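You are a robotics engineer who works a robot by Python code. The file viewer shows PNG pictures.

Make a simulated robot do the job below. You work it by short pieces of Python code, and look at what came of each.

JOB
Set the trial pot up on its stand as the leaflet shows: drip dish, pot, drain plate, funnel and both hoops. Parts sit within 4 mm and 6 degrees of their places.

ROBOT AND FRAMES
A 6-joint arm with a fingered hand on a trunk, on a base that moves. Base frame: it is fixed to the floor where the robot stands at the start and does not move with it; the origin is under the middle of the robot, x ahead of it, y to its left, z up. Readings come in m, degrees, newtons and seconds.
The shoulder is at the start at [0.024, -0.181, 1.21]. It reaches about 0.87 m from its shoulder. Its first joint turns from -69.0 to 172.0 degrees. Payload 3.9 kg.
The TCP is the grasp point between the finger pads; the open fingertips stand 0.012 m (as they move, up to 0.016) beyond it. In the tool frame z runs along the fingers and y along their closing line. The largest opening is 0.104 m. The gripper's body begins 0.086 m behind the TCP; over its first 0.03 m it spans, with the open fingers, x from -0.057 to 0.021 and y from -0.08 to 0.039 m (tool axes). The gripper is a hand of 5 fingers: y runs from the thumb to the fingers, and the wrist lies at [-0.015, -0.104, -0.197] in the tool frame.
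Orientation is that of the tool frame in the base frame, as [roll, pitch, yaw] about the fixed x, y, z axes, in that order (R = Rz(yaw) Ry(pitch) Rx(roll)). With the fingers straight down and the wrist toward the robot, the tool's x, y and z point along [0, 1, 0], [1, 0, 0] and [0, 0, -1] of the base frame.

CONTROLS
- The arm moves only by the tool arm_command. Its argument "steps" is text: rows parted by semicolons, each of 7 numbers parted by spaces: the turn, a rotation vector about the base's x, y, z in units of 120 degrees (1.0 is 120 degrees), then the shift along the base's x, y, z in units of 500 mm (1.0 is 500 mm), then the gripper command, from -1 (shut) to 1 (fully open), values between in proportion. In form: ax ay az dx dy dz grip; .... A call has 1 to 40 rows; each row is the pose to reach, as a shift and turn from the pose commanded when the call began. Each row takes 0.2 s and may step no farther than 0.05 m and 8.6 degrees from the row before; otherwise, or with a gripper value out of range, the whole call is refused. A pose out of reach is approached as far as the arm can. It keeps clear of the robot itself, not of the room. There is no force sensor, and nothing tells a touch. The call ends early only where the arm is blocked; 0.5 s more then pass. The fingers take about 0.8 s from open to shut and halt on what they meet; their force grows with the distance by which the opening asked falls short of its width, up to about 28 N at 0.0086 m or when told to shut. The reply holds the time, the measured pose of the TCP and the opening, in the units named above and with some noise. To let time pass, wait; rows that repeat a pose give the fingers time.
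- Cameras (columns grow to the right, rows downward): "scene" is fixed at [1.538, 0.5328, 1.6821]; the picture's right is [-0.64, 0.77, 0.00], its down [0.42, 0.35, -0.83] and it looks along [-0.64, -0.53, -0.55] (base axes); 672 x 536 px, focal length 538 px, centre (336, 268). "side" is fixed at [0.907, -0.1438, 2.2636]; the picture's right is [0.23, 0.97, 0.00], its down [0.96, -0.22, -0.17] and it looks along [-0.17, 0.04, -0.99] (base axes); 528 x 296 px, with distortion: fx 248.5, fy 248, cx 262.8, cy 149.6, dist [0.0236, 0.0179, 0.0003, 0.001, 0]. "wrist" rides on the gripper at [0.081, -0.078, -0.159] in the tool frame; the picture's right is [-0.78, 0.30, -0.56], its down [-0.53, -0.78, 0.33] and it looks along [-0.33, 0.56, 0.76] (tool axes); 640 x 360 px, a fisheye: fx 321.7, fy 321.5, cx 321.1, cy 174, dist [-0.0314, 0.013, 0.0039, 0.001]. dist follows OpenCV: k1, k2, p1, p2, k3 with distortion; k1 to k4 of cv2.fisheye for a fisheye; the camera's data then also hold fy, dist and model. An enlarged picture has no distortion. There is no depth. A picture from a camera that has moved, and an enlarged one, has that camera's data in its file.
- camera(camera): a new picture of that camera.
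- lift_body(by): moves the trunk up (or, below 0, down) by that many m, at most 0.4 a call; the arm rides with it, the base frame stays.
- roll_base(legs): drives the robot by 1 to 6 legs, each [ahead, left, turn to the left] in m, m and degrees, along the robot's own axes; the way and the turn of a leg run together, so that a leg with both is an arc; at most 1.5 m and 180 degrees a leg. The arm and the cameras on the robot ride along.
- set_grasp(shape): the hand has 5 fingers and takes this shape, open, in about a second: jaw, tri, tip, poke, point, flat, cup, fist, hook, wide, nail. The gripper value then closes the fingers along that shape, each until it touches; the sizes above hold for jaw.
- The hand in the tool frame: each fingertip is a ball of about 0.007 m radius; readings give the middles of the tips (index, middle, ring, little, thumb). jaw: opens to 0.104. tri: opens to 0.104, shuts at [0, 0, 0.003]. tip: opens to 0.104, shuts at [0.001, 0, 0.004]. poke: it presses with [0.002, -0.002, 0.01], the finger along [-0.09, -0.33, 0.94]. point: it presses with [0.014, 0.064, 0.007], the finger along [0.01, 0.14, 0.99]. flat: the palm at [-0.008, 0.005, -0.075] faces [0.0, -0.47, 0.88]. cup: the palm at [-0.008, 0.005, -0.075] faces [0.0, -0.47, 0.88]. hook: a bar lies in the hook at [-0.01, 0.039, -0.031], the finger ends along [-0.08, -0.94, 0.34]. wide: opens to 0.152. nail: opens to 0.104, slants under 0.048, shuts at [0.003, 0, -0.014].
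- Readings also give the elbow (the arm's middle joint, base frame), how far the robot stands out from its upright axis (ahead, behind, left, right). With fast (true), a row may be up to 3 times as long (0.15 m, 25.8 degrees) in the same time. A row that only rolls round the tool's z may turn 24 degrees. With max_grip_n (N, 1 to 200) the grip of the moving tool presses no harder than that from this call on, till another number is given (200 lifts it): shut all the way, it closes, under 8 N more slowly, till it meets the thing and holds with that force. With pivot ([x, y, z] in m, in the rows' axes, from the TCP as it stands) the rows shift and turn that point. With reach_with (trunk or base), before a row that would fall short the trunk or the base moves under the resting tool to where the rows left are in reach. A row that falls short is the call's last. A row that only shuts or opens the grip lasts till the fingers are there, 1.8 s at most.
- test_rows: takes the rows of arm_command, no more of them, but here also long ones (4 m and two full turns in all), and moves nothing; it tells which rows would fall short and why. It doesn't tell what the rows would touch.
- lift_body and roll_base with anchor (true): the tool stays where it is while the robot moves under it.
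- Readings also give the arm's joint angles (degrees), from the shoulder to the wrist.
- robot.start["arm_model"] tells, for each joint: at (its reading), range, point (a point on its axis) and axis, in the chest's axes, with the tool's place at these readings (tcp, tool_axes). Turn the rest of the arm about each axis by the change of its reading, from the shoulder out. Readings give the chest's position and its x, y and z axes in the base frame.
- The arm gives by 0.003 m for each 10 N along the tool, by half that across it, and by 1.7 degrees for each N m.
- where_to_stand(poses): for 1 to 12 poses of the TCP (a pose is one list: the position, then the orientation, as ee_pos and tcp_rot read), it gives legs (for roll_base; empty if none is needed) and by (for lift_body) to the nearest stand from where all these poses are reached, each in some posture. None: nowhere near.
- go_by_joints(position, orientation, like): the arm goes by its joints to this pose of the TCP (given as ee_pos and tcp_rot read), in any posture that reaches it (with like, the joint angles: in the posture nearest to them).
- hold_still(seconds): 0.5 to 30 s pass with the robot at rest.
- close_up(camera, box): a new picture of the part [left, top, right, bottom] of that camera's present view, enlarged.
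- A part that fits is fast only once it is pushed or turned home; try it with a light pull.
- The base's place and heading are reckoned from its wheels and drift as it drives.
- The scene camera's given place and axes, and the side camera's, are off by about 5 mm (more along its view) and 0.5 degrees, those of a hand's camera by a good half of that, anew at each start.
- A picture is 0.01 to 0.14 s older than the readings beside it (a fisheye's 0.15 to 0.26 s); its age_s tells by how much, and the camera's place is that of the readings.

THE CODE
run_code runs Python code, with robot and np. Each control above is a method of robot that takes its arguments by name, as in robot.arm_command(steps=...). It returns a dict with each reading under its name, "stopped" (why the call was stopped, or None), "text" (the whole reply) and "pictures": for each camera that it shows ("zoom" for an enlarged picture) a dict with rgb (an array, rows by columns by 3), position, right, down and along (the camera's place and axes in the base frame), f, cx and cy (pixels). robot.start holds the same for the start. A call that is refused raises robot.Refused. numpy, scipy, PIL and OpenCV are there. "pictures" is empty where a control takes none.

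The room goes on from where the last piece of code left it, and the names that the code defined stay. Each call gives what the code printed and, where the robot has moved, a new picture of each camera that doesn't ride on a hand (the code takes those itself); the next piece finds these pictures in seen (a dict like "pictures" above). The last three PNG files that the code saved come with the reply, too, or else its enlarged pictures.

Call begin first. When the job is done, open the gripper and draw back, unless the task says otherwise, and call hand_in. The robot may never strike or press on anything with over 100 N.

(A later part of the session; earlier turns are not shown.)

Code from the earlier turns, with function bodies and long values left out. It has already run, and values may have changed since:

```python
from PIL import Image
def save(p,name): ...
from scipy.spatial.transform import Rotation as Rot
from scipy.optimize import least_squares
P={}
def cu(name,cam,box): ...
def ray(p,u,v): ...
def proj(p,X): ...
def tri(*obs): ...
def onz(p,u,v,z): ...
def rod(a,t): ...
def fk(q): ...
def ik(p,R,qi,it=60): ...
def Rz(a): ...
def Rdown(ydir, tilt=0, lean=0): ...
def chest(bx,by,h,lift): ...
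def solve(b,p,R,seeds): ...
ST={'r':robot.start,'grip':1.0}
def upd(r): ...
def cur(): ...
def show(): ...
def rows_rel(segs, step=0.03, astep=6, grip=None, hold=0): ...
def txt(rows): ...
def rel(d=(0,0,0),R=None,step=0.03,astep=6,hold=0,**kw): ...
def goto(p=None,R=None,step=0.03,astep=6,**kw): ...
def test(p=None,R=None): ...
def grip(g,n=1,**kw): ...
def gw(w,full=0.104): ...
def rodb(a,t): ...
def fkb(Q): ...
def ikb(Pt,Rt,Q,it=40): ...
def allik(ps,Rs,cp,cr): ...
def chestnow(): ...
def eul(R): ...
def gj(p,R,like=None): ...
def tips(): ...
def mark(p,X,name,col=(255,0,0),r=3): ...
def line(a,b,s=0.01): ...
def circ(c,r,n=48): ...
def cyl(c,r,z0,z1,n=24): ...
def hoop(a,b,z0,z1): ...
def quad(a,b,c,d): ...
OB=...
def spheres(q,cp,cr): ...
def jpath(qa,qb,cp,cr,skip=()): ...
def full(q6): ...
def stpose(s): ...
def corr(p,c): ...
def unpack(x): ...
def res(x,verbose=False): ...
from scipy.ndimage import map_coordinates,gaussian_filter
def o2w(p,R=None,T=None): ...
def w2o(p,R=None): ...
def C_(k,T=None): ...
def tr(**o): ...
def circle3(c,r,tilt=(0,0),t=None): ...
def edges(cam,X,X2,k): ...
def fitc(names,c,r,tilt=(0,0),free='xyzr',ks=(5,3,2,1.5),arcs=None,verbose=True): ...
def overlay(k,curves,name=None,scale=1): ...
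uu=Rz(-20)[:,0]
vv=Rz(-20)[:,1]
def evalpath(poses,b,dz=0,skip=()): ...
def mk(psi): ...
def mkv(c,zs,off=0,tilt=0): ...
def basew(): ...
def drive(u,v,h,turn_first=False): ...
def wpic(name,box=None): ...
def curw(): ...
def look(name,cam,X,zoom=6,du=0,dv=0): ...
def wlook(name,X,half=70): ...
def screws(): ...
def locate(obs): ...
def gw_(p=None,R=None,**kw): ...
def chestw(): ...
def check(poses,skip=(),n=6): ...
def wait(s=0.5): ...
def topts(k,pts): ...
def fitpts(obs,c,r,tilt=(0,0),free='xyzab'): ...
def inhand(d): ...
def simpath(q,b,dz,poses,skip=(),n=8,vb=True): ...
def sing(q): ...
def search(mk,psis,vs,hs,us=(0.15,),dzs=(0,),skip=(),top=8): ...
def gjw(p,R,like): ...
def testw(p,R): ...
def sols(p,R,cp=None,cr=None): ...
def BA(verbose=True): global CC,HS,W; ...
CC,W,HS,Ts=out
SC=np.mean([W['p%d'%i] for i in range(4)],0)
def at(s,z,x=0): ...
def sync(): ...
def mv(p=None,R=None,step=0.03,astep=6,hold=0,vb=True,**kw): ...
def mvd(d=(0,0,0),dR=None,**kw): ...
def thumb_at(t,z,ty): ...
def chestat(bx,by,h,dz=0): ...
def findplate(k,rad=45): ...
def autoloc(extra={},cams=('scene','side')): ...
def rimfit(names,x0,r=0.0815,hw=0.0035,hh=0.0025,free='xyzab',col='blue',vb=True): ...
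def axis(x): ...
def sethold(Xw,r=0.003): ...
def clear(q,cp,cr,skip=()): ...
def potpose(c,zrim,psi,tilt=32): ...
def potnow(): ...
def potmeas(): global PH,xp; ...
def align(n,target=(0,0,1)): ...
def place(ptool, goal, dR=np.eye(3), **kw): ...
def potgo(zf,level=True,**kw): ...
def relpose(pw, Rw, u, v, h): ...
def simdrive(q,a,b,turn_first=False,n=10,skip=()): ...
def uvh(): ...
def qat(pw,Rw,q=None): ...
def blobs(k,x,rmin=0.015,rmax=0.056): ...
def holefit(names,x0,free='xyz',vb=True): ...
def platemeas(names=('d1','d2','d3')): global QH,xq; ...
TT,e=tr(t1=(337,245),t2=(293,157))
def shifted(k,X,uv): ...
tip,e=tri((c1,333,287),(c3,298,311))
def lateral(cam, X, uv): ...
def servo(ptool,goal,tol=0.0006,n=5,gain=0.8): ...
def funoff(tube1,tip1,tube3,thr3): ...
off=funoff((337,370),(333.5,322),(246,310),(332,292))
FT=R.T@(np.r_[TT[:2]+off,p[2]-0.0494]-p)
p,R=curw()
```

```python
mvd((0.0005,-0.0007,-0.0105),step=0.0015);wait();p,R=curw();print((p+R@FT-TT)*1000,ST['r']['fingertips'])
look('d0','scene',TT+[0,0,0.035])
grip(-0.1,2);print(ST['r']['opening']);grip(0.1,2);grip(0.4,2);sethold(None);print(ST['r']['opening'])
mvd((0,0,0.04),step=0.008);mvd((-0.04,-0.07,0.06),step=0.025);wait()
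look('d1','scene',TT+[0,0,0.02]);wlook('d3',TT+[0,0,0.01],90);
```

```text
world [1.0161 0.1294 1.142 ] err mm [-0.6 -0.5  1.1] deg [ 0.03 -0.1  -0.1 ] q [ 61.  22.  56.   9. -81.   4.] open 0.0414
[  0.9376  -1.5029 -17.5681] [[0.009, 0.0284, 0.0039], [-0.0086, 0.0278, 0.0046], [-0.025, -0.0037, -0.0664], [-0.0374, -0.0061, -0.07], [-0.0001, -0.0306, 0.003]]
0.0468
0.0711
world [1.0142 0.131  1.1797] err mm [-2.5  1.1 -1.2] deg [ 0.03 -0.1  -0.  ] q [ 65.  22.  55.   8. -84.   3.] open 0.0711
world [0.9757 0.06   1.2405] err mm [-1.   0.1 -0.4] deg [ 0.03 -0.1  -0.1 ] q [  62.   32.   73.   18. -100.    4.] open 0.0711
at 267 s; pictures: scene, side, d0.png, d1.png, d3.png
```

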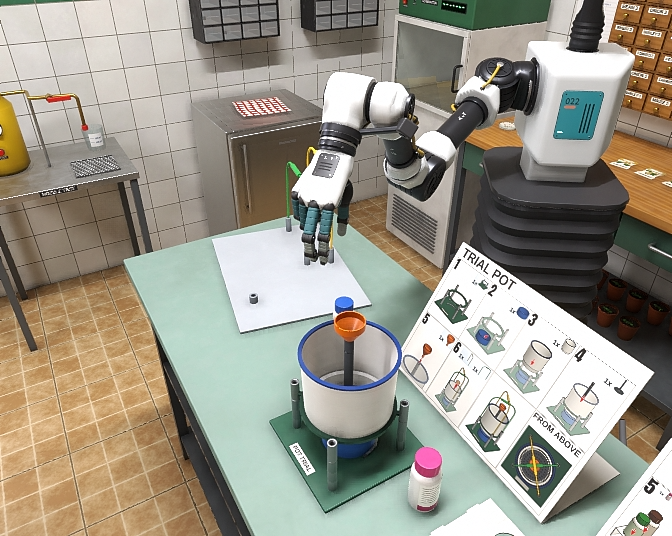

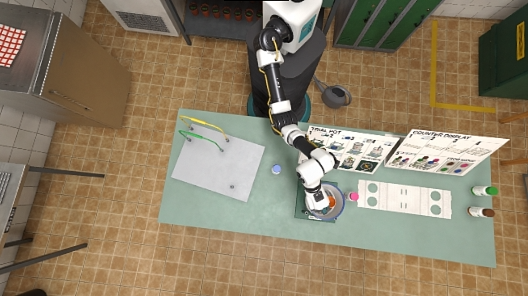

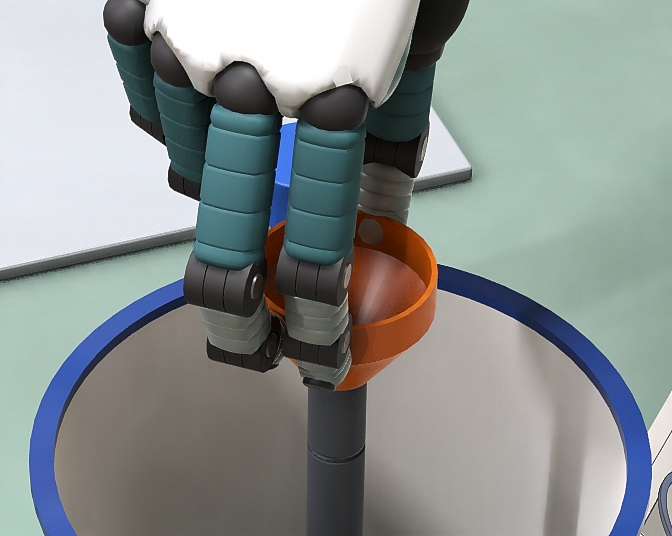

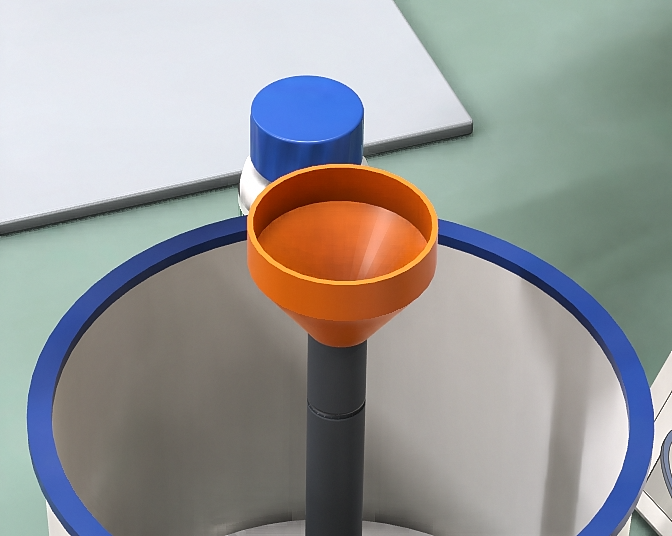

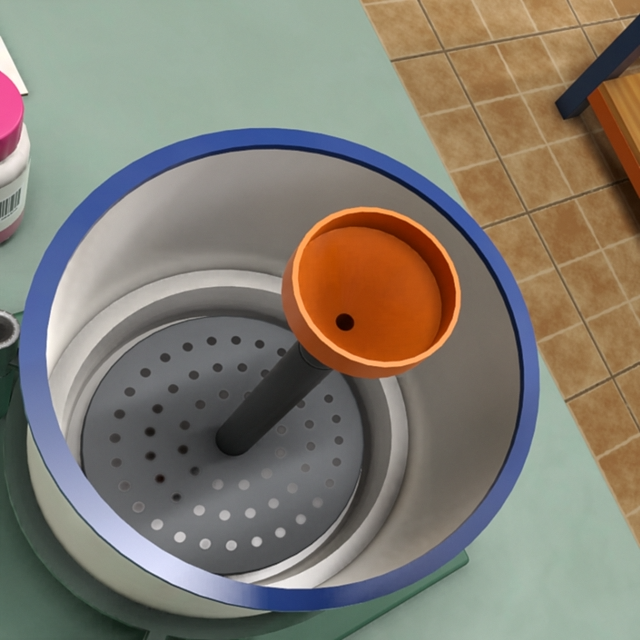

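```python
OB['funnel']=cyl(TT,0.025,1.12,1.146,16)
look('hs','scene',(0.55,-0.385,1.01),4.3);look('ho','side',(0.55,-0.385,1.02),6)
def cmask(cam,col):
    a=np.asarray(cam['rgb'],float);r,g,b=a[...,0],a[...,1],a[...,2]
    if col=='green': return ((g-r)/(g+15)>0.46)&((g-b)/(g+15)>0.36)
    return ((g-b)/(g+15)>0.6)&(r>0.95*g)&(g>0.66*r)
for k in ['hs','ho']:
    im=np.asarray(P[k]['rgb']).astype(np.uint8).copy();im[cmask(P[k],'green')]=(255,0,255);im[cmask(P[k],'yellow')]=(0,0,255);Image.fromarray(im).save(k+'m.png')
GS=np.array([0.572,-0.4035,1.106]);YS=np.array([0.5156,-0.3696,1.136])
print('pick g');r1=search(mkv(GS,(1.105,1.17,1.24,1.32)),[-31.3],[-0.1,0.0,0.1,0.2],[-30,-20,-10,0,10,20],us=(-0.04,0.03,0.1),skip=('green','yellow'),top=6)
print('place g');r2=search(mkv(SC,(1.175,1.22,1.27,1.33)),[25],[0.1,0.15,0.2,0.25],[25,33,40,50,60],skip=('pot','tube','funnel'),top=6)
```

```text
pick g
1.62 -31.3 0.03 0.2 -30 0 24 (0.275, 'table') sv -0.056 [60, 4, 54, 3, -77, -1] [86, 3, 41, 2, -91, -1]
1.51 -31.3 0.03 0.2 0 0 23 (0.275, 'table') sv 0.050 [-31, 108, 96, 64, -34, 68] [-10, 124, 89, 101, -50, 41]
1.40 -31.3 -0.04 0.2 -10 0 21 (0.275, 'table') sv -0.042 [57, 26, 53, 12, -75, 4] [89, 24, 36, 2, -88, -2]
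1.37 -31.3 -0.04 0.1 10 0 20 (0.275, 'table') sv 0.054 [-35, 113, 92, 64, -35, 79] [-14, 127, 85, 99, -51, 50]
1.28 -31.3 -0.04 0.1 -10 0 19 (0.275, 'table') sv -0.072 [54, 16, 62, 3, -81, 12] [82, 15, 51, -2, -96, 7]
1.21 -31.3 0.03 -0.1 20 0 18 (0.275, 'table') sv 0.055 [-28, 110, 118, 49, -60, 108] [-3, 129, 114, 87, -64, 85]
place g
1.47 25 0.15 0.15 50 0 22 (0.089, 'leaf') sv -0.046 [56, 41, 61, 24, -85, 3] [86, 36, 43, 8, -93, -7]
1.46 25 0.15 0.2 40 0 22 (0.071, 'leaf') sv -0.048 [60, 32, 60, 20, -86, -3] [87, 28, 42, 9, -93, -9]
1.34 25 0.15 0.25 33 0 20 (0.056, 'leaf') sv -0.053 [61, 27, 61, 20, -87, -6] [86, 24, 45, 11, -95, -11]
1.26 25 0.15 0.1 60 0 24 (0.114, 'leaf') sv -0.038 [51, 52, 60, 29, -82, 8] [88, 44, 39, 7, -91, -6]
1.17 25 0.15 0.25 50 0 22 (0.23, 'posts') sv 0.035 [-19, 108, 85, 90, -38, 32] [-14, 125, 74, 118, -49, 15]
1.10 25 0.15 0.15 60 0 23 (0.23, 'posts') sv 0.033 [-22, 108, 78, 91, -39, 36] [-18, 124, 65, 116, -51, 19]
at 267 s; pictures: ho.png, hsm.png, hom.png
```

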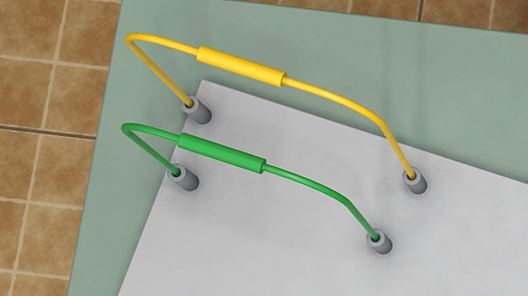

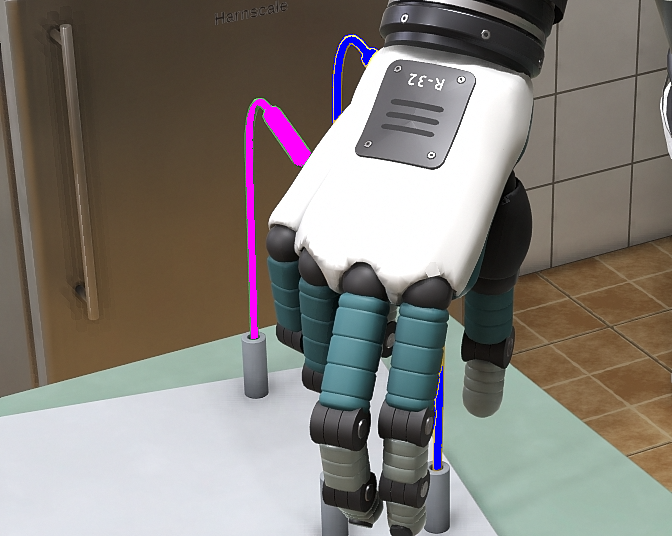

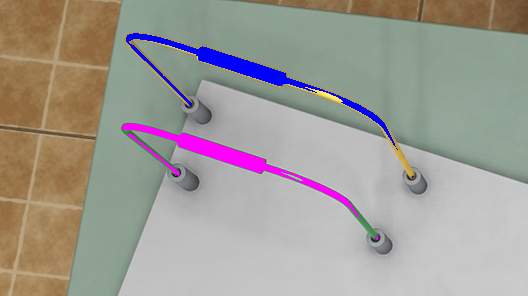

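```python
def hoop_pts(a,rc,L,top=True,n=30):
    # hoop frame: x along the top bar, z up, origin in the sleeve's middle
    out=[]
    for s in(-1,1):
        out.append(np.stack([np.full(n,s*a),np.zeros(n),np.linspace(-L,-rc,n)],1))
        if top:
            t=np.linspace(0.1,np.pi/2-0.1,10);out.append(np.stack([s*(a-rc+rc*np.cos(t)),0*t,-rc+rc*np.sin(t)],1))
            out.append(np.stack([s*np.linspace(a-rc,0.042,3),np.zeros(3),np.zeros(3)],1))
    return out
def hR(x): return Rot.from_euler('xyz',x[3:6]).as_matrix()   # roll about the bar, pitch in its plane, yaw
def hworld(x,L,top=True):
    segs=hoop_pts(x[6],x[7],L,top);X=np.vstack(segs);T=np.vstack([np.gradient(s,axis=0) for s in segs]);T/=np.linalg.norm(T,axis=1)[:,None]
    return X@hR(x).T+x[:3],T@hR(x).T
def cness(cam,col):
    a=np.asarray(cam['rgb'],float);r,g,b=a[...,0],a[...,1],a[...,2]
    return (g-0.6*r-0.4*b)/(g+40) if col=='green' else (np.minimum(r,g*1.15)-b)/(r+40)
def hoopfit(cams,x0,col,L,free='xyzrpw',ks=(0.009,0.004,0.002,0.002),vb=True):
    cams=[C_(k) if isinstance(k,str) else k for k in cams];x=np.array(x0,float);idx=[i for i,ch in enumerate('xyzrpwac') if ch in free];ims=[cness(c,col) for c in cams]
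    for k in ks:
        X,T=hworld(x,L);E=[]
        for c,im in zip(cams,ims):
            uv=proj(c,X);tn=proj(c,X+T*0.001)-uv;tn/=np.linalg.norm(tn,axis=1)[:,None];n=np.stack([-tn[:,1],tn[:,0]],1);sc=c['f']/((X-c['position'])@c['along'])
            s=np.linspace(-1,1,121)[None]*((k+0.0055)*sc)[:,None];pts=uv[:,None]+n[:,None]*s[...,None]
            v=map_coordinates(im,[pts[...,1],pts[...,0]],order=1,cval=np.nan);cen=np.zeros(len(X));ok=np.zeros(len(X),bool)
            for i,vi in enumerate(v):
                if np.isnan(vi).any() or sc[i]<0: continue
                j=vi.argmax();pk=vi[j];lo=vi[:j+1].min();hi=vi[j:].min()
                if pk<0.27 or pk-max(lo,hi)<0.07: continue
                l=j
                while l>0 and vi[l]>(pk+lo)/2: l-=1
                h=j
                while h<120 and vi[h]>(pk+hi)/2: h+=1
                w=(s[i,h]-s[i,l])/sc[i]
                if 0.0042<w<0.009: ok[i]=True;cen[i]=(s[i,h]+s[i,l])/2
            E.append((uv+n*cen[:,None],n,ok,sc))
        def f(y):
            z=x.copy();z[idx]=y;X,_=hworld(z,L)
            return np.concatenate([(((proj(c,X)-e)*n).sum(1)/sc*1000)[ok] for c,(e,n,ok,sc) in zip(cams,E)]+[(y-np.array(x0)[idx])*5])
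        s_=least_squares(f,x[idx],loss='cauchy',f_scale=max(0.4,k*200),x_scale=0.01);x[idx]=s_.x
    if vb: print(col,x[:3],'roll,pitch,yaw',np.degrees(x[3:6]).round(2),'a %.4f rc %.4f'%(x[6],x[7]),'n',[(int(e[2][:43].sum()),int(e[2][43:].sum())) for e in E],'med mm %.2f'%np.median(np.abs(s_.fun)))
    return x
xg=hoopfit(['c_hoops','ho','s_hoops','wA1'],[*GS,0,0,np.radians(58.7),0.0975,0.045],'green',0.185,'xyzrpwac')
xy_=hoopfit(['c_hoops','ho','s_hoops','wA1'],[*YS,0,0,np.radians(58.7),0.1095,0.045],'yellow',0.215,'xyzrpwac')
overlay('c_hoops',[hworld(xg,0.19)[0],hworld(xy_,0.22)[0]],'o1');overlay('ho',[hworld(xg,0.19)[0],hworld(xy_,0.22)[0]],'o2',scale=1.5)
for g in [(0.03,0.18,-28),(0.0,0.15,-20),(0.0,0.12,-18),(0.03,0.1,-25)]:
    b=g[0]*uu+g[1]*vv;print(g,[(round(m),c,round(sing(qs[0]),3),round(sing(qs[-1]),3)) for m,c,qs in evalpath(mkv(GS,(1.105,1.17,1.24,1.32))(-31.3),(b[0],b[1],g[2]),0,('green',))])
```

```text
green [ 0.5708 -0.4037  1.1027] roll,pitch,yaw [-1.52 -0.71 58.74] a 0.0984 rc 0.0499 n [(38, 26), (37, 43), (37, 43), (14, 39)] med mm 0.19
yellow [ 0.5152 -0.3691  1.1345] roll,pitch,yaw [-1.56 -0.48 58.77] a 0.1099 rc 0.0486 n [(42, 27), (40, 43), (40, 43), (16, 4)] med mm 0.13
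(0.03, 0.18, -28) [(20, (0.026, 'yellow'), np.float64(-0.094), np.float64(-0.07))]
(0.0, 0.15, -20) [(19, (0.026, 'yellow'), np.float64(-0.096), np.float64(-0.073))]
(0.0, 0.12, -18) [(16, (0.026, 'yellow'), np.float64(-0.106), np.float64(-0.084))]
(0.03, 0.1, -25) [(14, (0.026, 'yellow'), np.float64(-0.116), np.float64(-0.095))]
at 267 s; pictures: o1.png, o2.png
```

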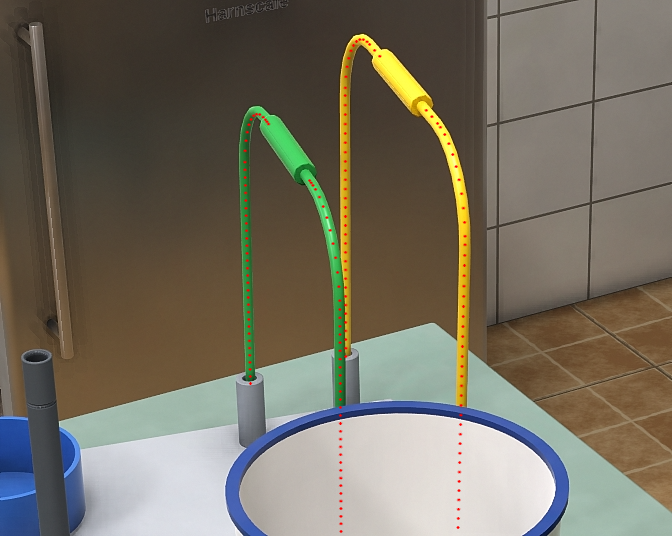

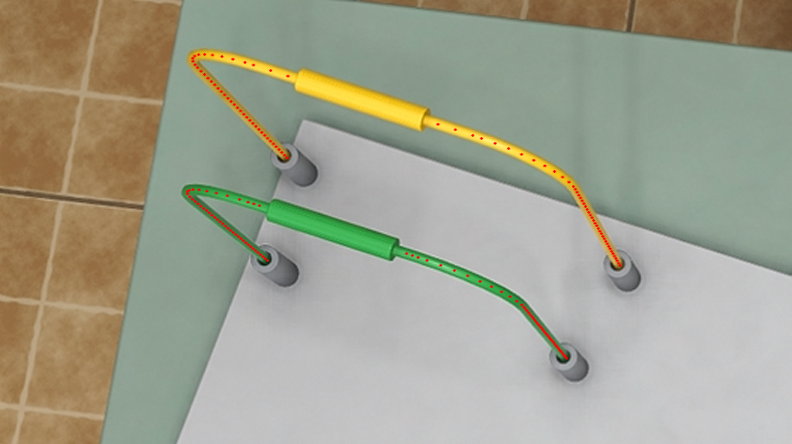

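```python
OB['green']=np.vstack(hoop_pts(xg[6],xg[7],0.22))@hR(xg).T+xg[:3];OB['green']=np.vstack([OB['green'],line(xg[:3]+hR(xg)@[-0.04,0,0.005],xg[:3]+hR(xg)@[0.04,0,0.005])])
OB['yellow']=np.vstack(hoop_pts(xy_[6],xy_[7],0.25))@hR(xy_).T+xy_[:3];OB['yellow']=np.vstack([OB['yellow'],line(xy_[:3]+hR(xy_)@[-0.04,0,0.005],xy_[:3]+hR(xy_)@[0.04,0,0.005])])
mvd((0,0,0.03));goal=(0.02,0.17,-26)
simdrive(ST['r']['joint angles'],uvh(),(0.1,0.2,0),True);r=drive(0.1,0.2,0,True)
simdrive(ST['r']['joint angles'],uvh(),goal);r=drive(*goal);sync();grip(-0.35,2)
look('t1','scene',TT+[0,0,0.02]);look('t2','side',TT)
xfu=fitpts({'t1':[(247,224),(438,223),(343,164),(343,284)]},TT+[0,0,0.035],0.025,free='xyz')
GS=np.array([xg[0],xg[1],1.104]);Rg=Rdown(58.74-90)
assert check([((GS[0],GS[1],1.25),Rg),((GS[0],GS[1],1.106),Rg)],skip=('green',))
mv((GS[0],GS[1],1.25),Rg);mv((GS[0],GS[1],1.165),Rg);wait();autoloc();wlook('d3',GS,120)
save(P['t1'],'t1.png');save(P['t2'],'t2.png');overlay('d3',[o2w(tips()),hworld(xg,0.19)[0],GS[None]],'d3');
```

```text
world [0.9745 0.0596 1.2708] err mm [-2.2 -0.3 -0.1] deg [ 0.  -0.  -0.1] q [  66.   31.   71.   16. -102.    2.] open 0.0711
drive clearance (0.101, 'leaf') ends at [ 0.7429 -0.3408  1.2763]
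t 270.6 pos [0.7484, -0.359, 1.271] rot [-179.9, 0.1, 72.0] open 0.0711 q [66.5, 30.7, 0.0, 71.0, 16.0, -101.9, 2.0] elbow [0.453, -0.208, 1.2604] base [0.1687, 0.1411, -0.2] trunk [-0.449, 0.009]
base u,v,h 0.105 0.1975 0.06
drive clearance (0.137, 'yellow') ends at [ 0.3828 -0.546   1.2767]
t 273.5 pos [0.3808, -0.5577, 1.2705] rot [180.0, 0.1, 46.0] open 0.0711 q [66.3, 30.8, 0.0, 71.3, 16.2, -102.1, 2.1] elbow [0.1781, -0.2955, 1.26] base [0.0832, 0.1441, -26.3] trunk [-0.449, 0.009]
base u,v,h 0.0237 0.1707 -26.04
pts fit [1.0105 0.128  1.1417 0.025 ] tilt [0. 0.] res [ 0.2  0.2 -0.4 -0.3]
margin 14 (0.035, 'yellow') [ 57.   5.   0.  61.   2. -80.   2.]
world [ 0.5722 -0.4051  1.2505] err mm [ 1.4 -1.4  0.5] deg [-0.05 -0.09 -0.28] q [ 73.   5.  57.   0. -93.   2.] open 0.0335
world [ 0.5726 -0.4054  1.1651] err mm [ 1.8 -1.7  0.1] deg [-0.05 -0.09 -0.28] q [ 63.   5.  61.   1. -86.   2.] open 0.0335
L_scene shift [-8.2 -1.2] score 0.42
L_side shift [-8.9  0.8] score 0.59
L_side [[-0.1, -0.0], [-0.1, 0.0], [0.1, -0.0], [0.1, 0.0]]
T [-0.0025  0.002   0.2431] tcp moved [-0.0008 -0.006   0.    ]
at 280 s; pictures: scene, side, t1.png, t2.png, d3.png
```

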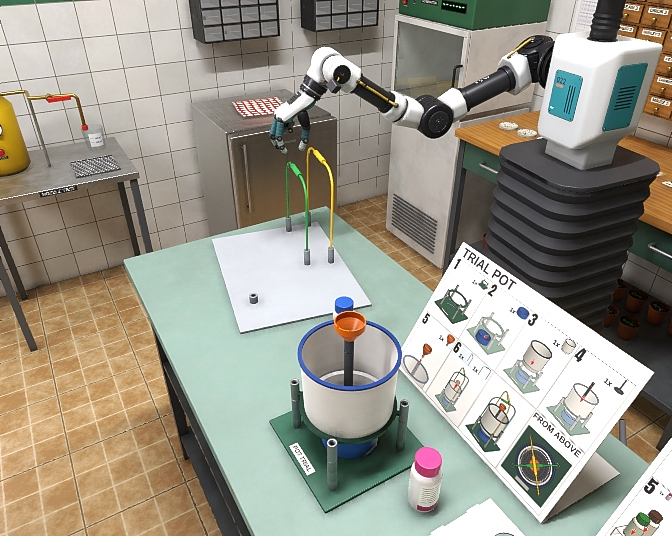

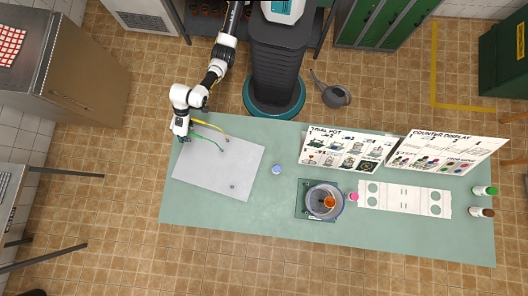

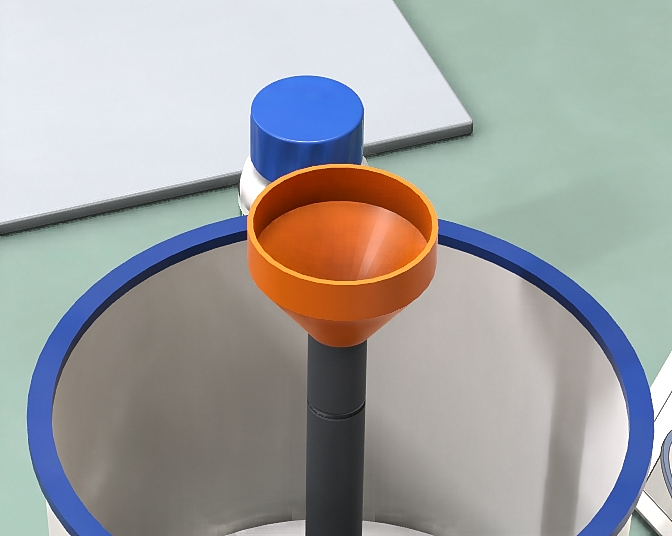

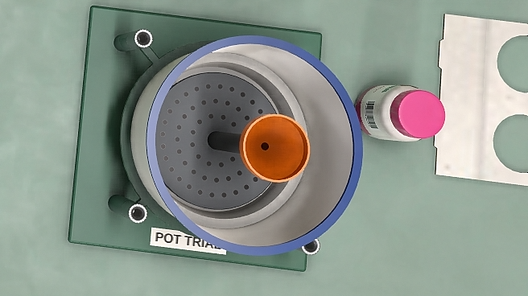

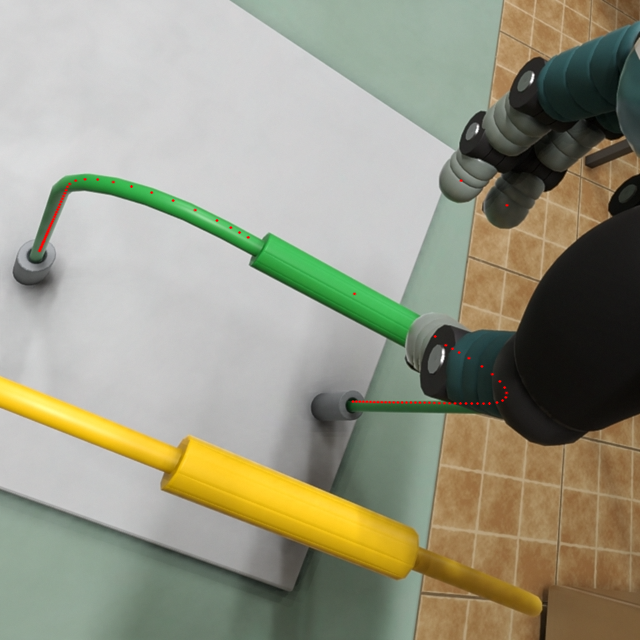

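```python
xfu=fitpts({'t1':[(247,224),(438,223),(343,164),(343,284)],'t2':[(241,148),(310,148),(275,114),(276,183)]},TT+[0,0,0.035],0.025,free='xyzab');print('funnel off SC',(xfu[:3]-SC)[:2]*1000,'off tube',(xfu[:3]-TT)*1000)
mv(R=Rg,vb=False)
place(np.zeros(3),GS+[0,0,0.03],step=0.01);place(np.zeros(3),GS+[0,0,0.002],step=0.006);servo(np.zeros(3),GS+[0,0,0.002],tol=0.001,n=3);wait()
look('d1','scene',GS);wlook('d3',GS,80);overlay('d3',[o2w(tips()),GS[None]],'d3');
```

```text
pts fit [1.0138 0.1304 1.1449 0.025 ] tilt [4.34 2.68] res [-0.2  0.4  0.1 -0.   1.   0.1 -0.2  1.1]
funnel off SC [1.0164 0.8064] off tube [-1.169   0.5221 34.8727]
world [ 0.5684 -0.4032  1.1329] err mm [-0.6 -1.4 -1.1] deg [-0.05 -0.09 -0.3 ] q [ 58.   4.  64.   1. -85.   3.] open 0.0335
world [ 0.5715 -0.404   1.1073] err mm [ 0.2 -1.7  0.2] deg [-0.05 -0.09 -0.3 ] q [ 56.   4.  62.   0. -81.   3.] open 0.0335
servo left mm [ 0.3 -0.8  0.1] iters 2
at 284 s; pictures: scene, side, d1.png, d3.png
```

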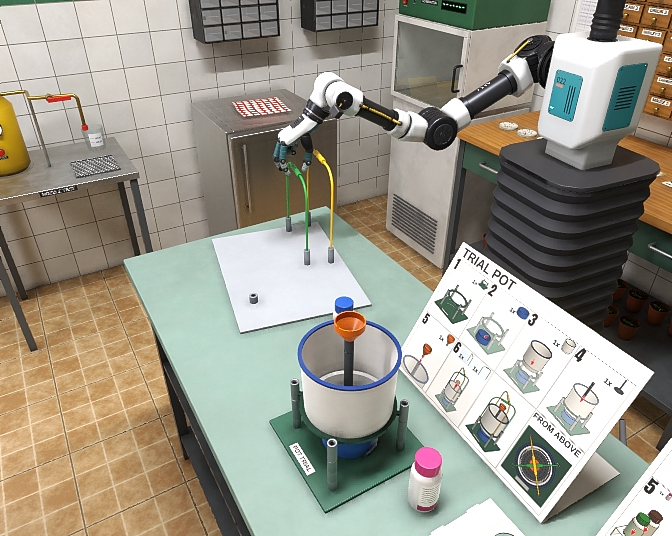

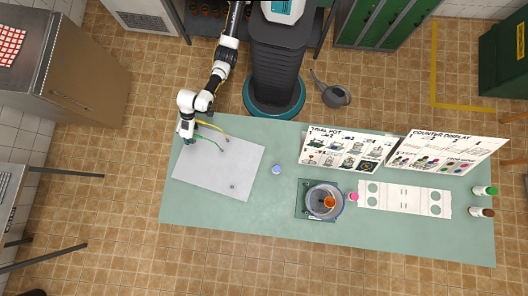

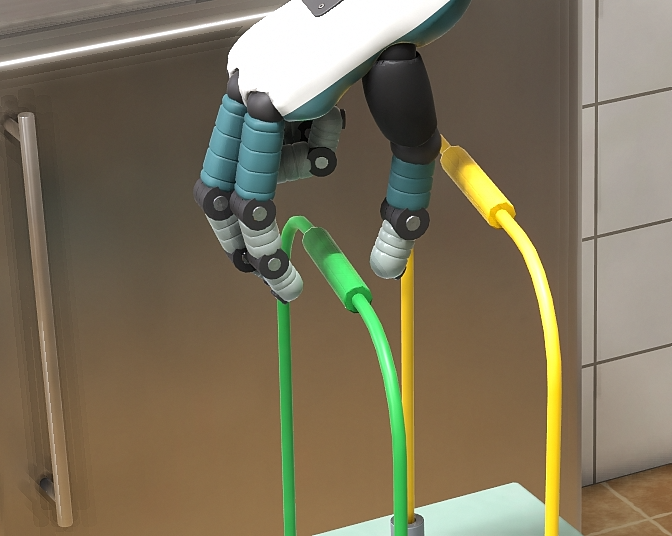

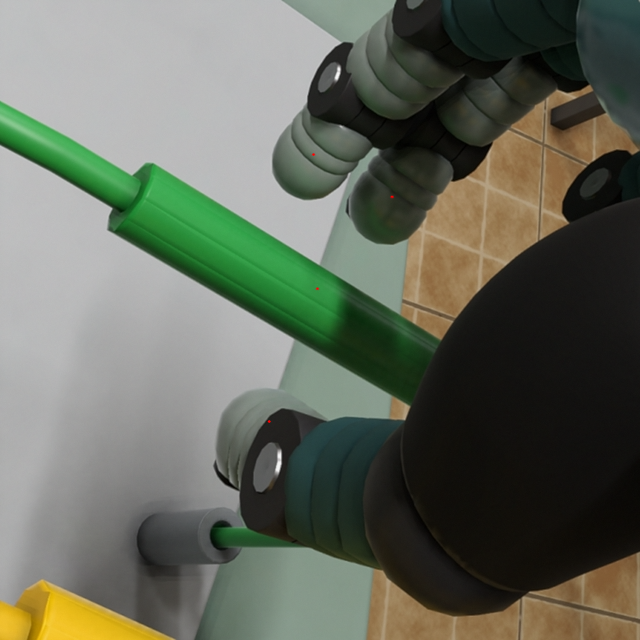

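```python
grip(-0.6,2,max_grip_n=14);grip(-1,3);print(ST['r']['opening'],ST['r']['fingertips'])
mvd((0,0,0.015),step=0.003);wait();print(ST['r']['opening'],ST['r']['fingertips'])
def hmeas(x0,col,L,zoom=3.2,names=('d1','d2','d3'),half=150):
    c=x0[:3]-[0,0,0.11];look('d1','scene',c,zoom);look('d2','side',c,4.5);wlook('d3',c,half)
    return hoopfit(list(names),x0,col,L)
x=xg.copy();x[2]+=0.015;x=hmeas(x,'green',0.2,4)
```

```text
0.008 [[0.0086, 0.0101, 0.0042], [-0.0089, 0.0107, 0.0029], [-0.0249, -0.0059, -0.0641], [-0.0366, -0.0056, -0.0689], [0.0001, -0.0126, 0.0025]]
world [ 0.5696 -0.4041  1.1207] err mm [-0.7 -1.3  0.1] deg [-0.05 -0.09 -0.3 ] q [ 57.   4.  63.   0. -83.   3.] open 0.0075
0.0075 [[0.0086, 0.0101, 0.0042], [-0.0091, 0.0106, 0.0039], [-0.025, -0.0048, -0.0658], [-0.0369, -0.0062, -0.071], [0.0001, -0.0126, 0.0025]]
green [ 0.57   -0.4044  1.1177] roll,pitch,yaw [-1.28  0.08 59.05] a 0.0984 rc 0.0499 n [(33, 43), (0, 43), (20, 15)] med mm 0.24
at 289 s; pictures: scene, side, d1.png, d2.png, d3.png
```

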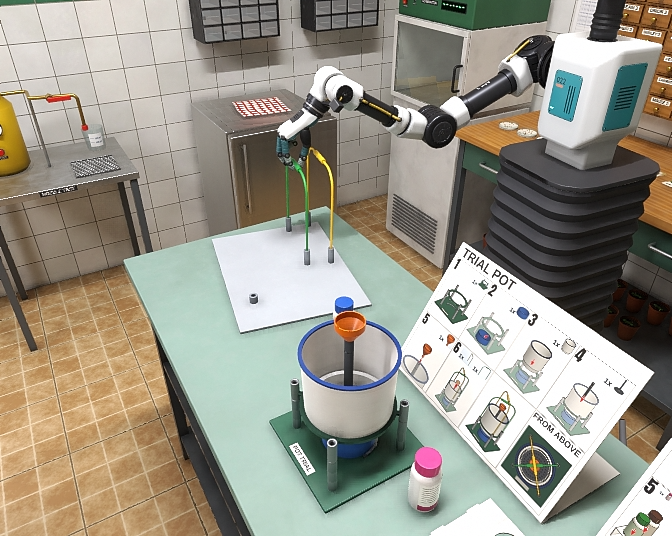

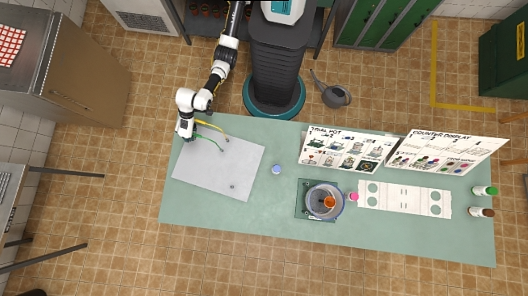

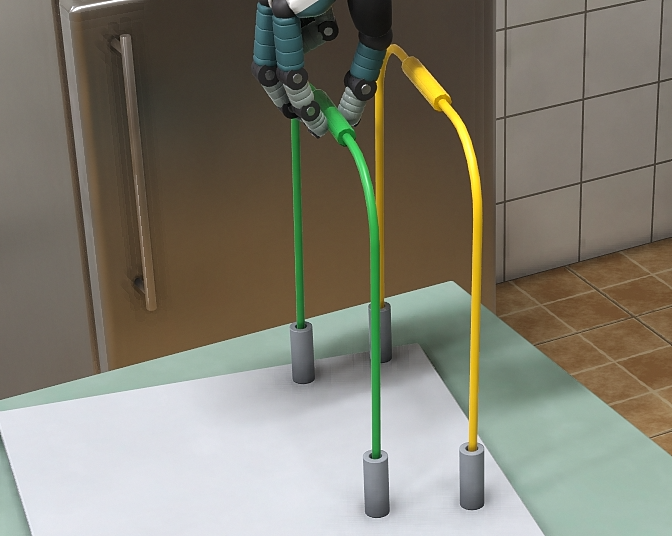

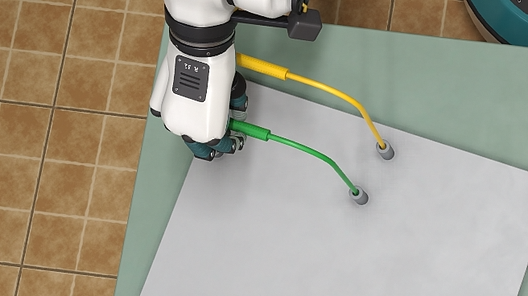

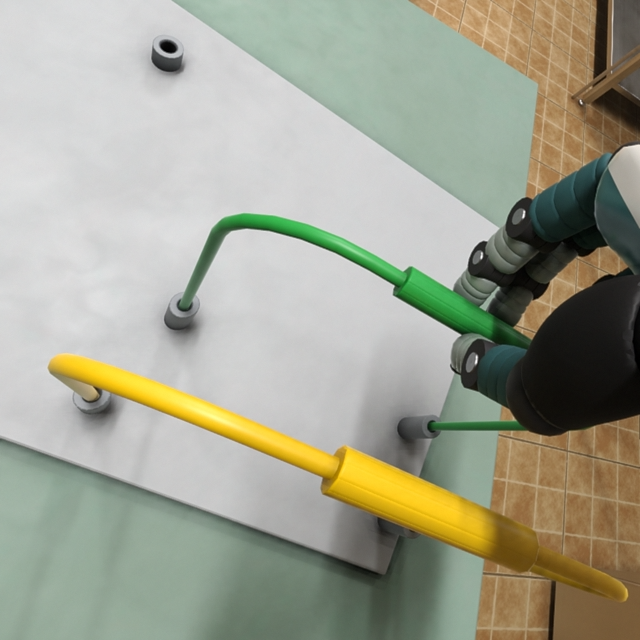

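```python
mvd((0,0,0.045),step=0.004);wait(1);print(ST['r']['opening'],ST['r']['fingertips'])
x[2]+=0.045;x=hmeas(x,'green',0.2,4)
def hinhand(x): p,R=curw();return R.T@(x[:3]-p),R.T@hR(x)
HH=hinhand(x);print(HH[0],Rot.from_matrix(HH[1]@np.diag([1,-1,-1])).as_rotvec(degrees=True))
```

```text
world [ 0.5703 -0.4032  1.1666] err mm [-0.  -0.4  1. ] deg [-0.05 -0.09 -0.3 ] q [ 62.   4.  63.   0. -87.   2.] open 0.0075
0.008 [[0.0086, 0.0101, 0.0042], [-0.0086, 0.0097, 0.0028], [-0.025, -0.0048, -0.0658], [-0.0369, -0.0062, -0.071], [0.0001, -0.0126, 0.0025]]
green [ 0.5696 -0.4048  1.1623] roll,pitch,yaw [-1.32  0.72 58.76] a 0.0984 rc 0.0499 n [(34, 43), (0, 43), (20, 15)] med mm 0.13
[-0.0016  0.0002  0.0041] [-1.224  -0.718  -0.3255]
at 293 s; pictures: scene, side, d1.png, d2.png, d3.png
```

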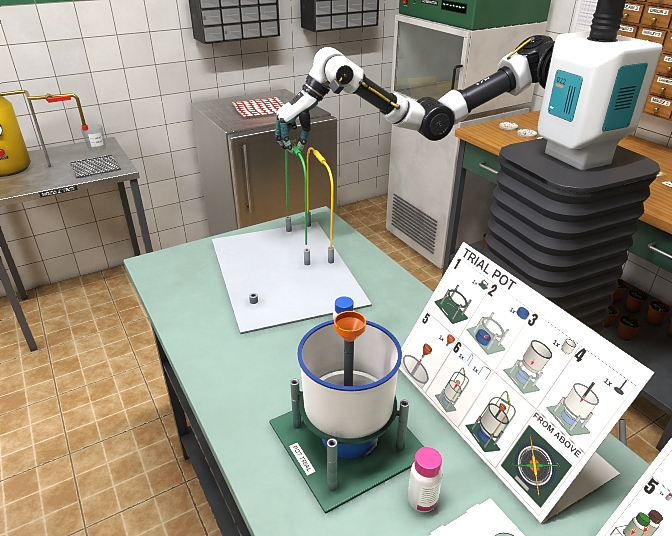

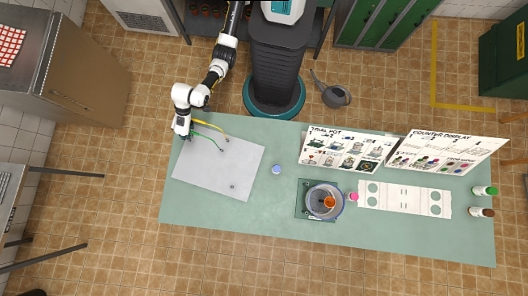

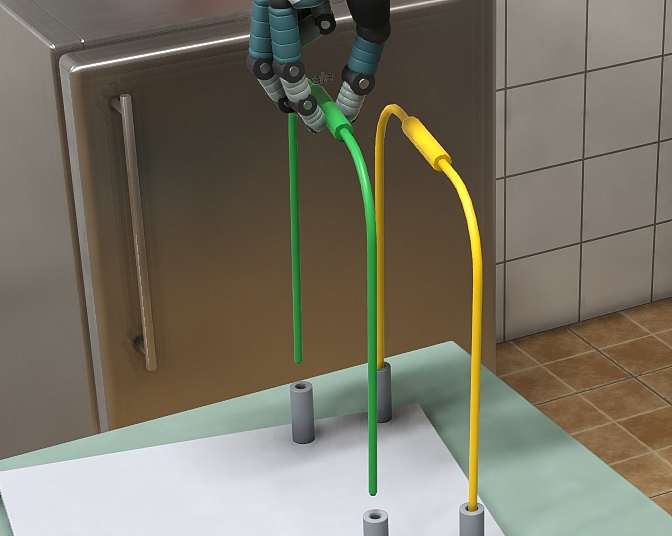

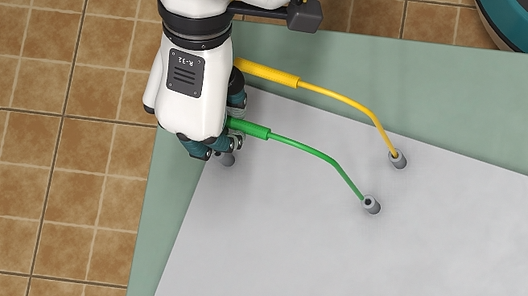

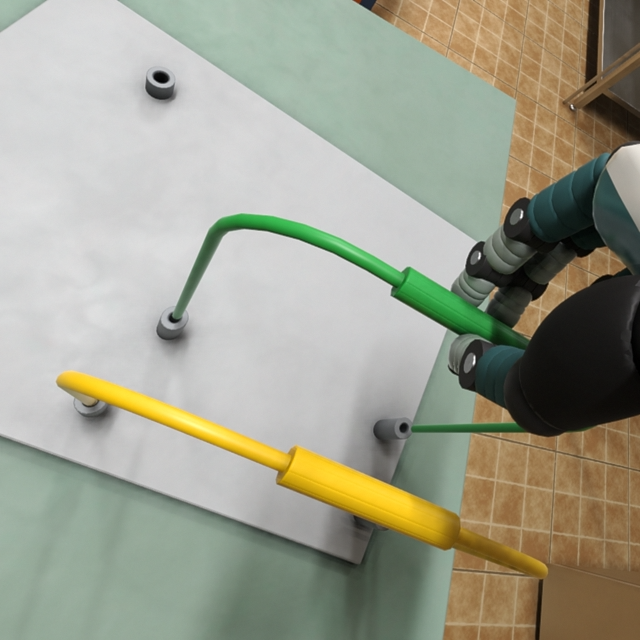

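```python
def leglen(x,k,uv,s):
    Ls=np.linspace(0.2,0.3,1001);X=np.stack([np.full(1001,s*x[6]),0*Ls,-Ls],1)@hR(x).T+x[:3];d=np.linalg.norm(proj(C_(k),X)-uv,axis=1);return Ls[d.argmin()],d.min().round(1)
print(leglen(x,'d1',(298,362),-1),leglen(x,'d1',(373,494),1))
LG=0.234;del OB['green']
sethold(np.vstack(hoop_pts(x[6],x[7],LG))@hR(x).T+x[:3],0.003)
goal=(0.15,0.2,40);Rs=Rdown(24.9);p,R=curw()
pre=np.array([SC[0],SC[1],1.345])-Rs[:,1]*0.07
p_,R_=relpose(pre,Rs,*goal);print(p_)
A=[((p[0],p[1],1.25),Rg),((p[0]+0.01,p[1]-0.006,1.345),Rg),(p_,R_)];check(A);q=None
for a in A: q=qat(*a,q)
simdrive(q,uvh(),goal,n=25);b=goal[0]*uu+goal[1]*vv
simpath(q,(b[0],b[1],goal[2]),0,[((SC[0],SC[1],1.345),Rs),((SC[0],SC[1],1.24),Rs),((SC[0],SC[1],1.185),Rs)],skip=('h_posts',));
```

```text
(np.float64(0.2316), np.float64(0.1)) (np.float64(0.23220000000000002), np.float64(0.5))
[ 0.347  -0.5446  1.345 ]
margin 4 (0.003, 'h_yellow') [  75.   34.    0.   71.   18. -111.   -2.]
drive clearance (0.022, 'h_yellow') ends at [0.9526 0.0987 1.348 ]
  at [1.013 0.13  1.345] [ 91.  27.   0.  38.   7. -93. -10.] margin 6 (0.022, 'h_pot') jump 6
  at [1.013 0.13  1.24 ] [ 70.  31.   0.  56.  17. -91.  -5.] margin 6 (0.011, 'h_pot') jump 6
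  at [1.013 0.13  1.185] [ 62.  32.   0.  59.  20. -86.  -3.] margin 6 (0.011, 'h_pot') jump 6
at 293 s; pictures: none, as the robot has not moved
```

```python
LG=0.232
assert check([((p[0]+0.005,p[1]-0.003,1.32),Rg)]);mv((p[0]+0.005,p[1]-0.003,1.32),Rg,step=0.015)
simdrive(ST['r']['joint angles'],uvh(),(0.15,0.2,0),n=20);r=drive(0.15,0.2,0);sync()
pre=np.array([SC[0],SC[1],1.343])-Rs[:,1]*0.058
p_,R_=relpose(pre,Rs,*goal);check([(p_,R_)]);simdrive(qat(p_,R_),uvh(),goal,n=30);print(ST['r']['fingertips'])
```

```text
margin 21 (0.064, 'h_yellow') [ 84.   5.   0.  47.   0. -94.   1.]
world [ 0.5754 -0.4095  1.3214] err mm [ 0.2 -3.2  1.4] deg [ 0.   0.  -0.3] q [ 84.   4.  47.  -1. -94.   1.] open 0.008
drive clearance (0.075, 'h_yellow') ends at [ 0.9001 -0.143   1.3252]
t 299.1 pos [0.8999, -0.1477, 1.3215] rot [180.0, 0.0, 84.3] open 0.008 q [84.4, 4.0, 0.0, 46.8, -0.8, -94.0, 1.4] elbow [0.5474, -0.0687, 1.3429] base [0.2068, 0.138, -0.0] trunk [-0.449, 0.009]
base u,v,h 0.1432 0.2021 0.24
margin 6 (0.13, 'h_bottle') [  76.   33.    0.   69.   17. -109.   -3.]
drive clearance (0.02, 'h_pot') ends at [0.9577 0.1057 1.3445]
[[0.0082, 0.0089, 0.0046], [-0.0085, 0.0102, 0.003], [-0.025, -0.0048, -0.0658], [-0.0369, -0.0062, -0.071], [0.0001, -0.0126, 0.0025]]
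at 299 s; pictures: scene, side
```

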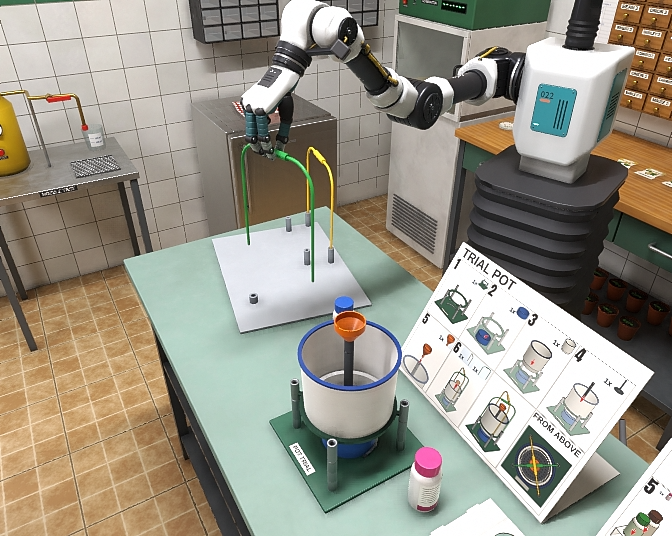

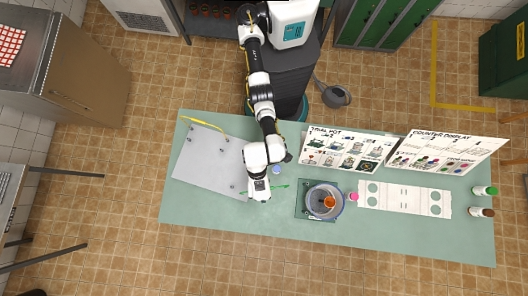

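```python
mv(p_,R_,step=0.015,astep=3);r=drive(0.15,0.2,22);sync();wait();autoloc()
def hnow(xm):
    p,R=curw();return np.r_[p+R@HH[0],Rot.from_matrix(R@HH[1]).as_euler('xyz'),xm[6:]]
def htips(x,L): return np.array([[-x[6],0,-L],[x[6],0,-L]])@hR(x).T+x[:3]
x=hmeas(hnow(xg),'green',LG-0.004,2.6);HH=hinhand(x);print(htips(x,LG),HH[0]);sethold(np.vstack(hoop_pts(x[6],x[7],LG))@hR(x).T+x[:3],0.003)
simdrive(ST['r']['joint angles'],uvh(),np.r_[uvh()[:2],40],n=30);simdrive(ST['r']['joint angles'],uvh(),np.r_[uvh()[:2],40],n=30,skip=('h_pot',))
```

```text
world [ 0.7595 -0.3614  1.342 ] err mm [-1.3  2.  -1. ] deg [ 0.17 -0.15 -0.2 ] q [  76.   32.   71.   17. -110.   -2.] open 0.0075
t 305.1 pos [0.9128, -0.1309, 1.3433] rot [180.0, -0.1, 96.5] open 0.0074 q [75.6, 31.9, 0.0, 70.5, 16.6, -110.2, -2.4] elbow [0.6148, -0.0919, 1.3058] base [0.2138, 0.1327, 21.5] trunk [-0.449, 0.009]
base u,v,h 0.1516 0.1995 21.74
L_scene shift [5.9 8.1] score 0.59
L_side shift [ 0.8 -0. ] score 0.50
L_scene [[-1.2, -6.6], [-1.1, -6.6], [-1.3, -6.5], [-1.1, -6.4]]
L_side [[3.6, -0.2], [3.6, -0.2], [3.6, -0.2], [3.5, -0.2]]
T [-0.0021  0.0042  0.2518] tcp moved [0.0004 0.0023 0.    ]
green [ 0.911  -0.1216  1.339 ] roll,pitch,yaw [-0.35 -0.76 99.59] a 0.0984 rc 0.0499 n [(40, 43), (36, 43), (20, 27)] med mm 0.17
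[[ 0.9283 -0.2153  1.1057]
 [ 0.8955 -0.0213  1.1084]] [ 0.0013 -0.0004  0.0039]
drive clearance (0.03, 'h_pot') ends at [0.9549 0.1125 1.3481]
drive clearance (0.075, 'h_funnel') ends at [0.9549 0.1125 1.3481]
at 306 s; pictures: scene, side, d1.png, d2.png, d3.png
```

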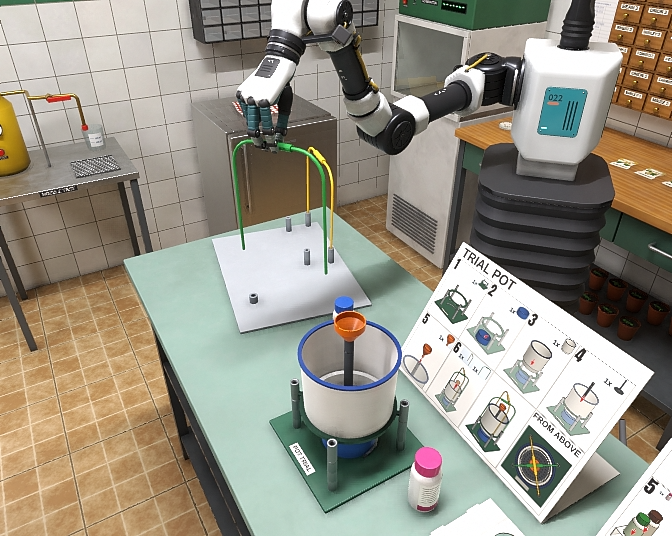

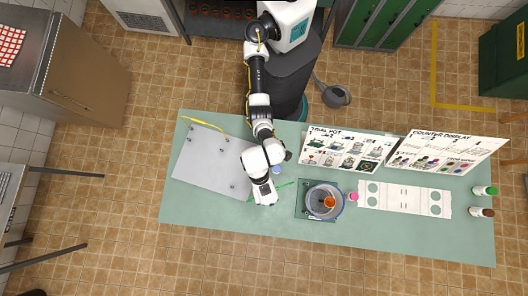

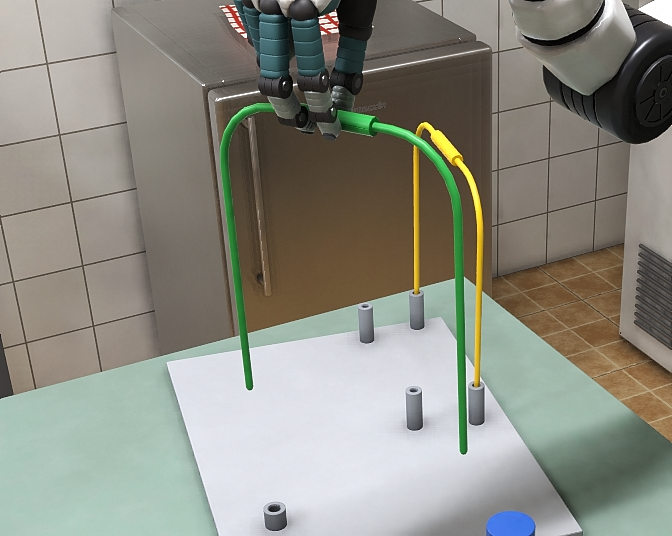

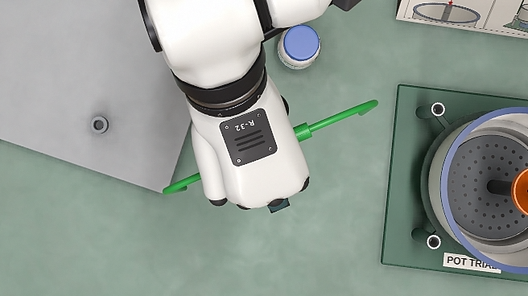

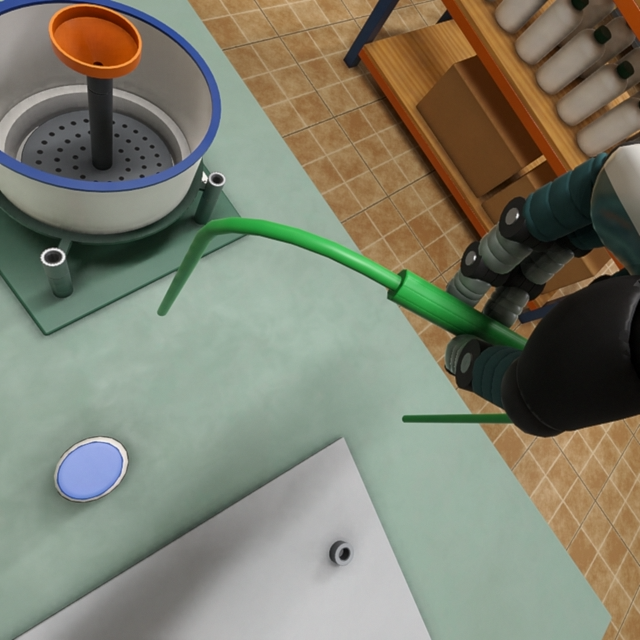

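```python
r=drive(0.15,0.2,40);sync();wait();autoloc()
def hgo(xm,L,pa,pb,ztip,rot=True,gain=1.0,**kw):
    # pa: post for the hoop's -x leg, pb: for the +x leg
    x=hnow(xm);d=pb-pa;Rt=Rz(np.degrees(np.arctan2(d[1],d[0])));dR=Rt@hR(x).T if rot else np.eye(3)
    dR=Rot.from_rotvec(Rot.from_matrix(dR).as_rotvec()*gain).as_matrix()
    mid=HH[0]+HH[1]@[0,0,-L];g=(pa+pb)/2;g[2]=ztip;return place(mid,g,dR,**kw)
def hrep(x,L,pa,pb):
    t=htips(x,L);print('tip offsets mm',((t[0]-pa)*1000).round(1),((t[1]-pb)*1000).round(1));return t
PA,PB=W['p3'].copy(),W['p1'].copy()
hgo(xg,LG,PA,PB,1.108,step=0.01,astep=1.5);wait(0.8)
x=hmeas(hnow(xg),'green',LG-0.004,2.2);HH=hinhand(x);hrep(x,LG,PA,PB);
```

```text
t 307.8 pos [0.9582, 0.1039, 1.3419] rot [179.9, -0.1, 114.8] open 0.0074 q [75.6, 31.8, 0.0, 70.3, 16.5, -110.1, -2.4] elbow [0.6622, 0.0481, 1.3048] base [0.2115, 0.1294, 39.9] trunk [-0.449, 0.009]
base u,v,h 0.1502 0.1978 40.15
L_scene shift [-0.8  1.2] score 0.74
L_side shift [-4.3 -1.2] score 0.41
L_scene [[-0.0, -0.1], [0.1, -0.1], [-0.1, 0.1], [0.0, 0.1]]
T [-0.0013  0.0045  0.2542] tcp moved [0.0008 0.0004 0.    ]
world [1.0128 0.1285 1.3418] err mm [ 0.1 -1.5 -1.6] deg [-0.07 -0.15  0.37] q [ 90.  27.  41.   5. -94.  -7.] open 0.0085
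green [1.0096 0.1292 1.3416] roll,pitch,yaw [ -3.88  -0.19 112.49] a 0.0984 rc 0.0499 n [(43, 42), (43, 18), (21, 43)] med mm 0.30
tip offsets mm [  7.6   3.8 123.5] [ 14.9   8.8 124.1]
at 311 s; pictures: scene, side, d1.png, d2.png, d3.png
```

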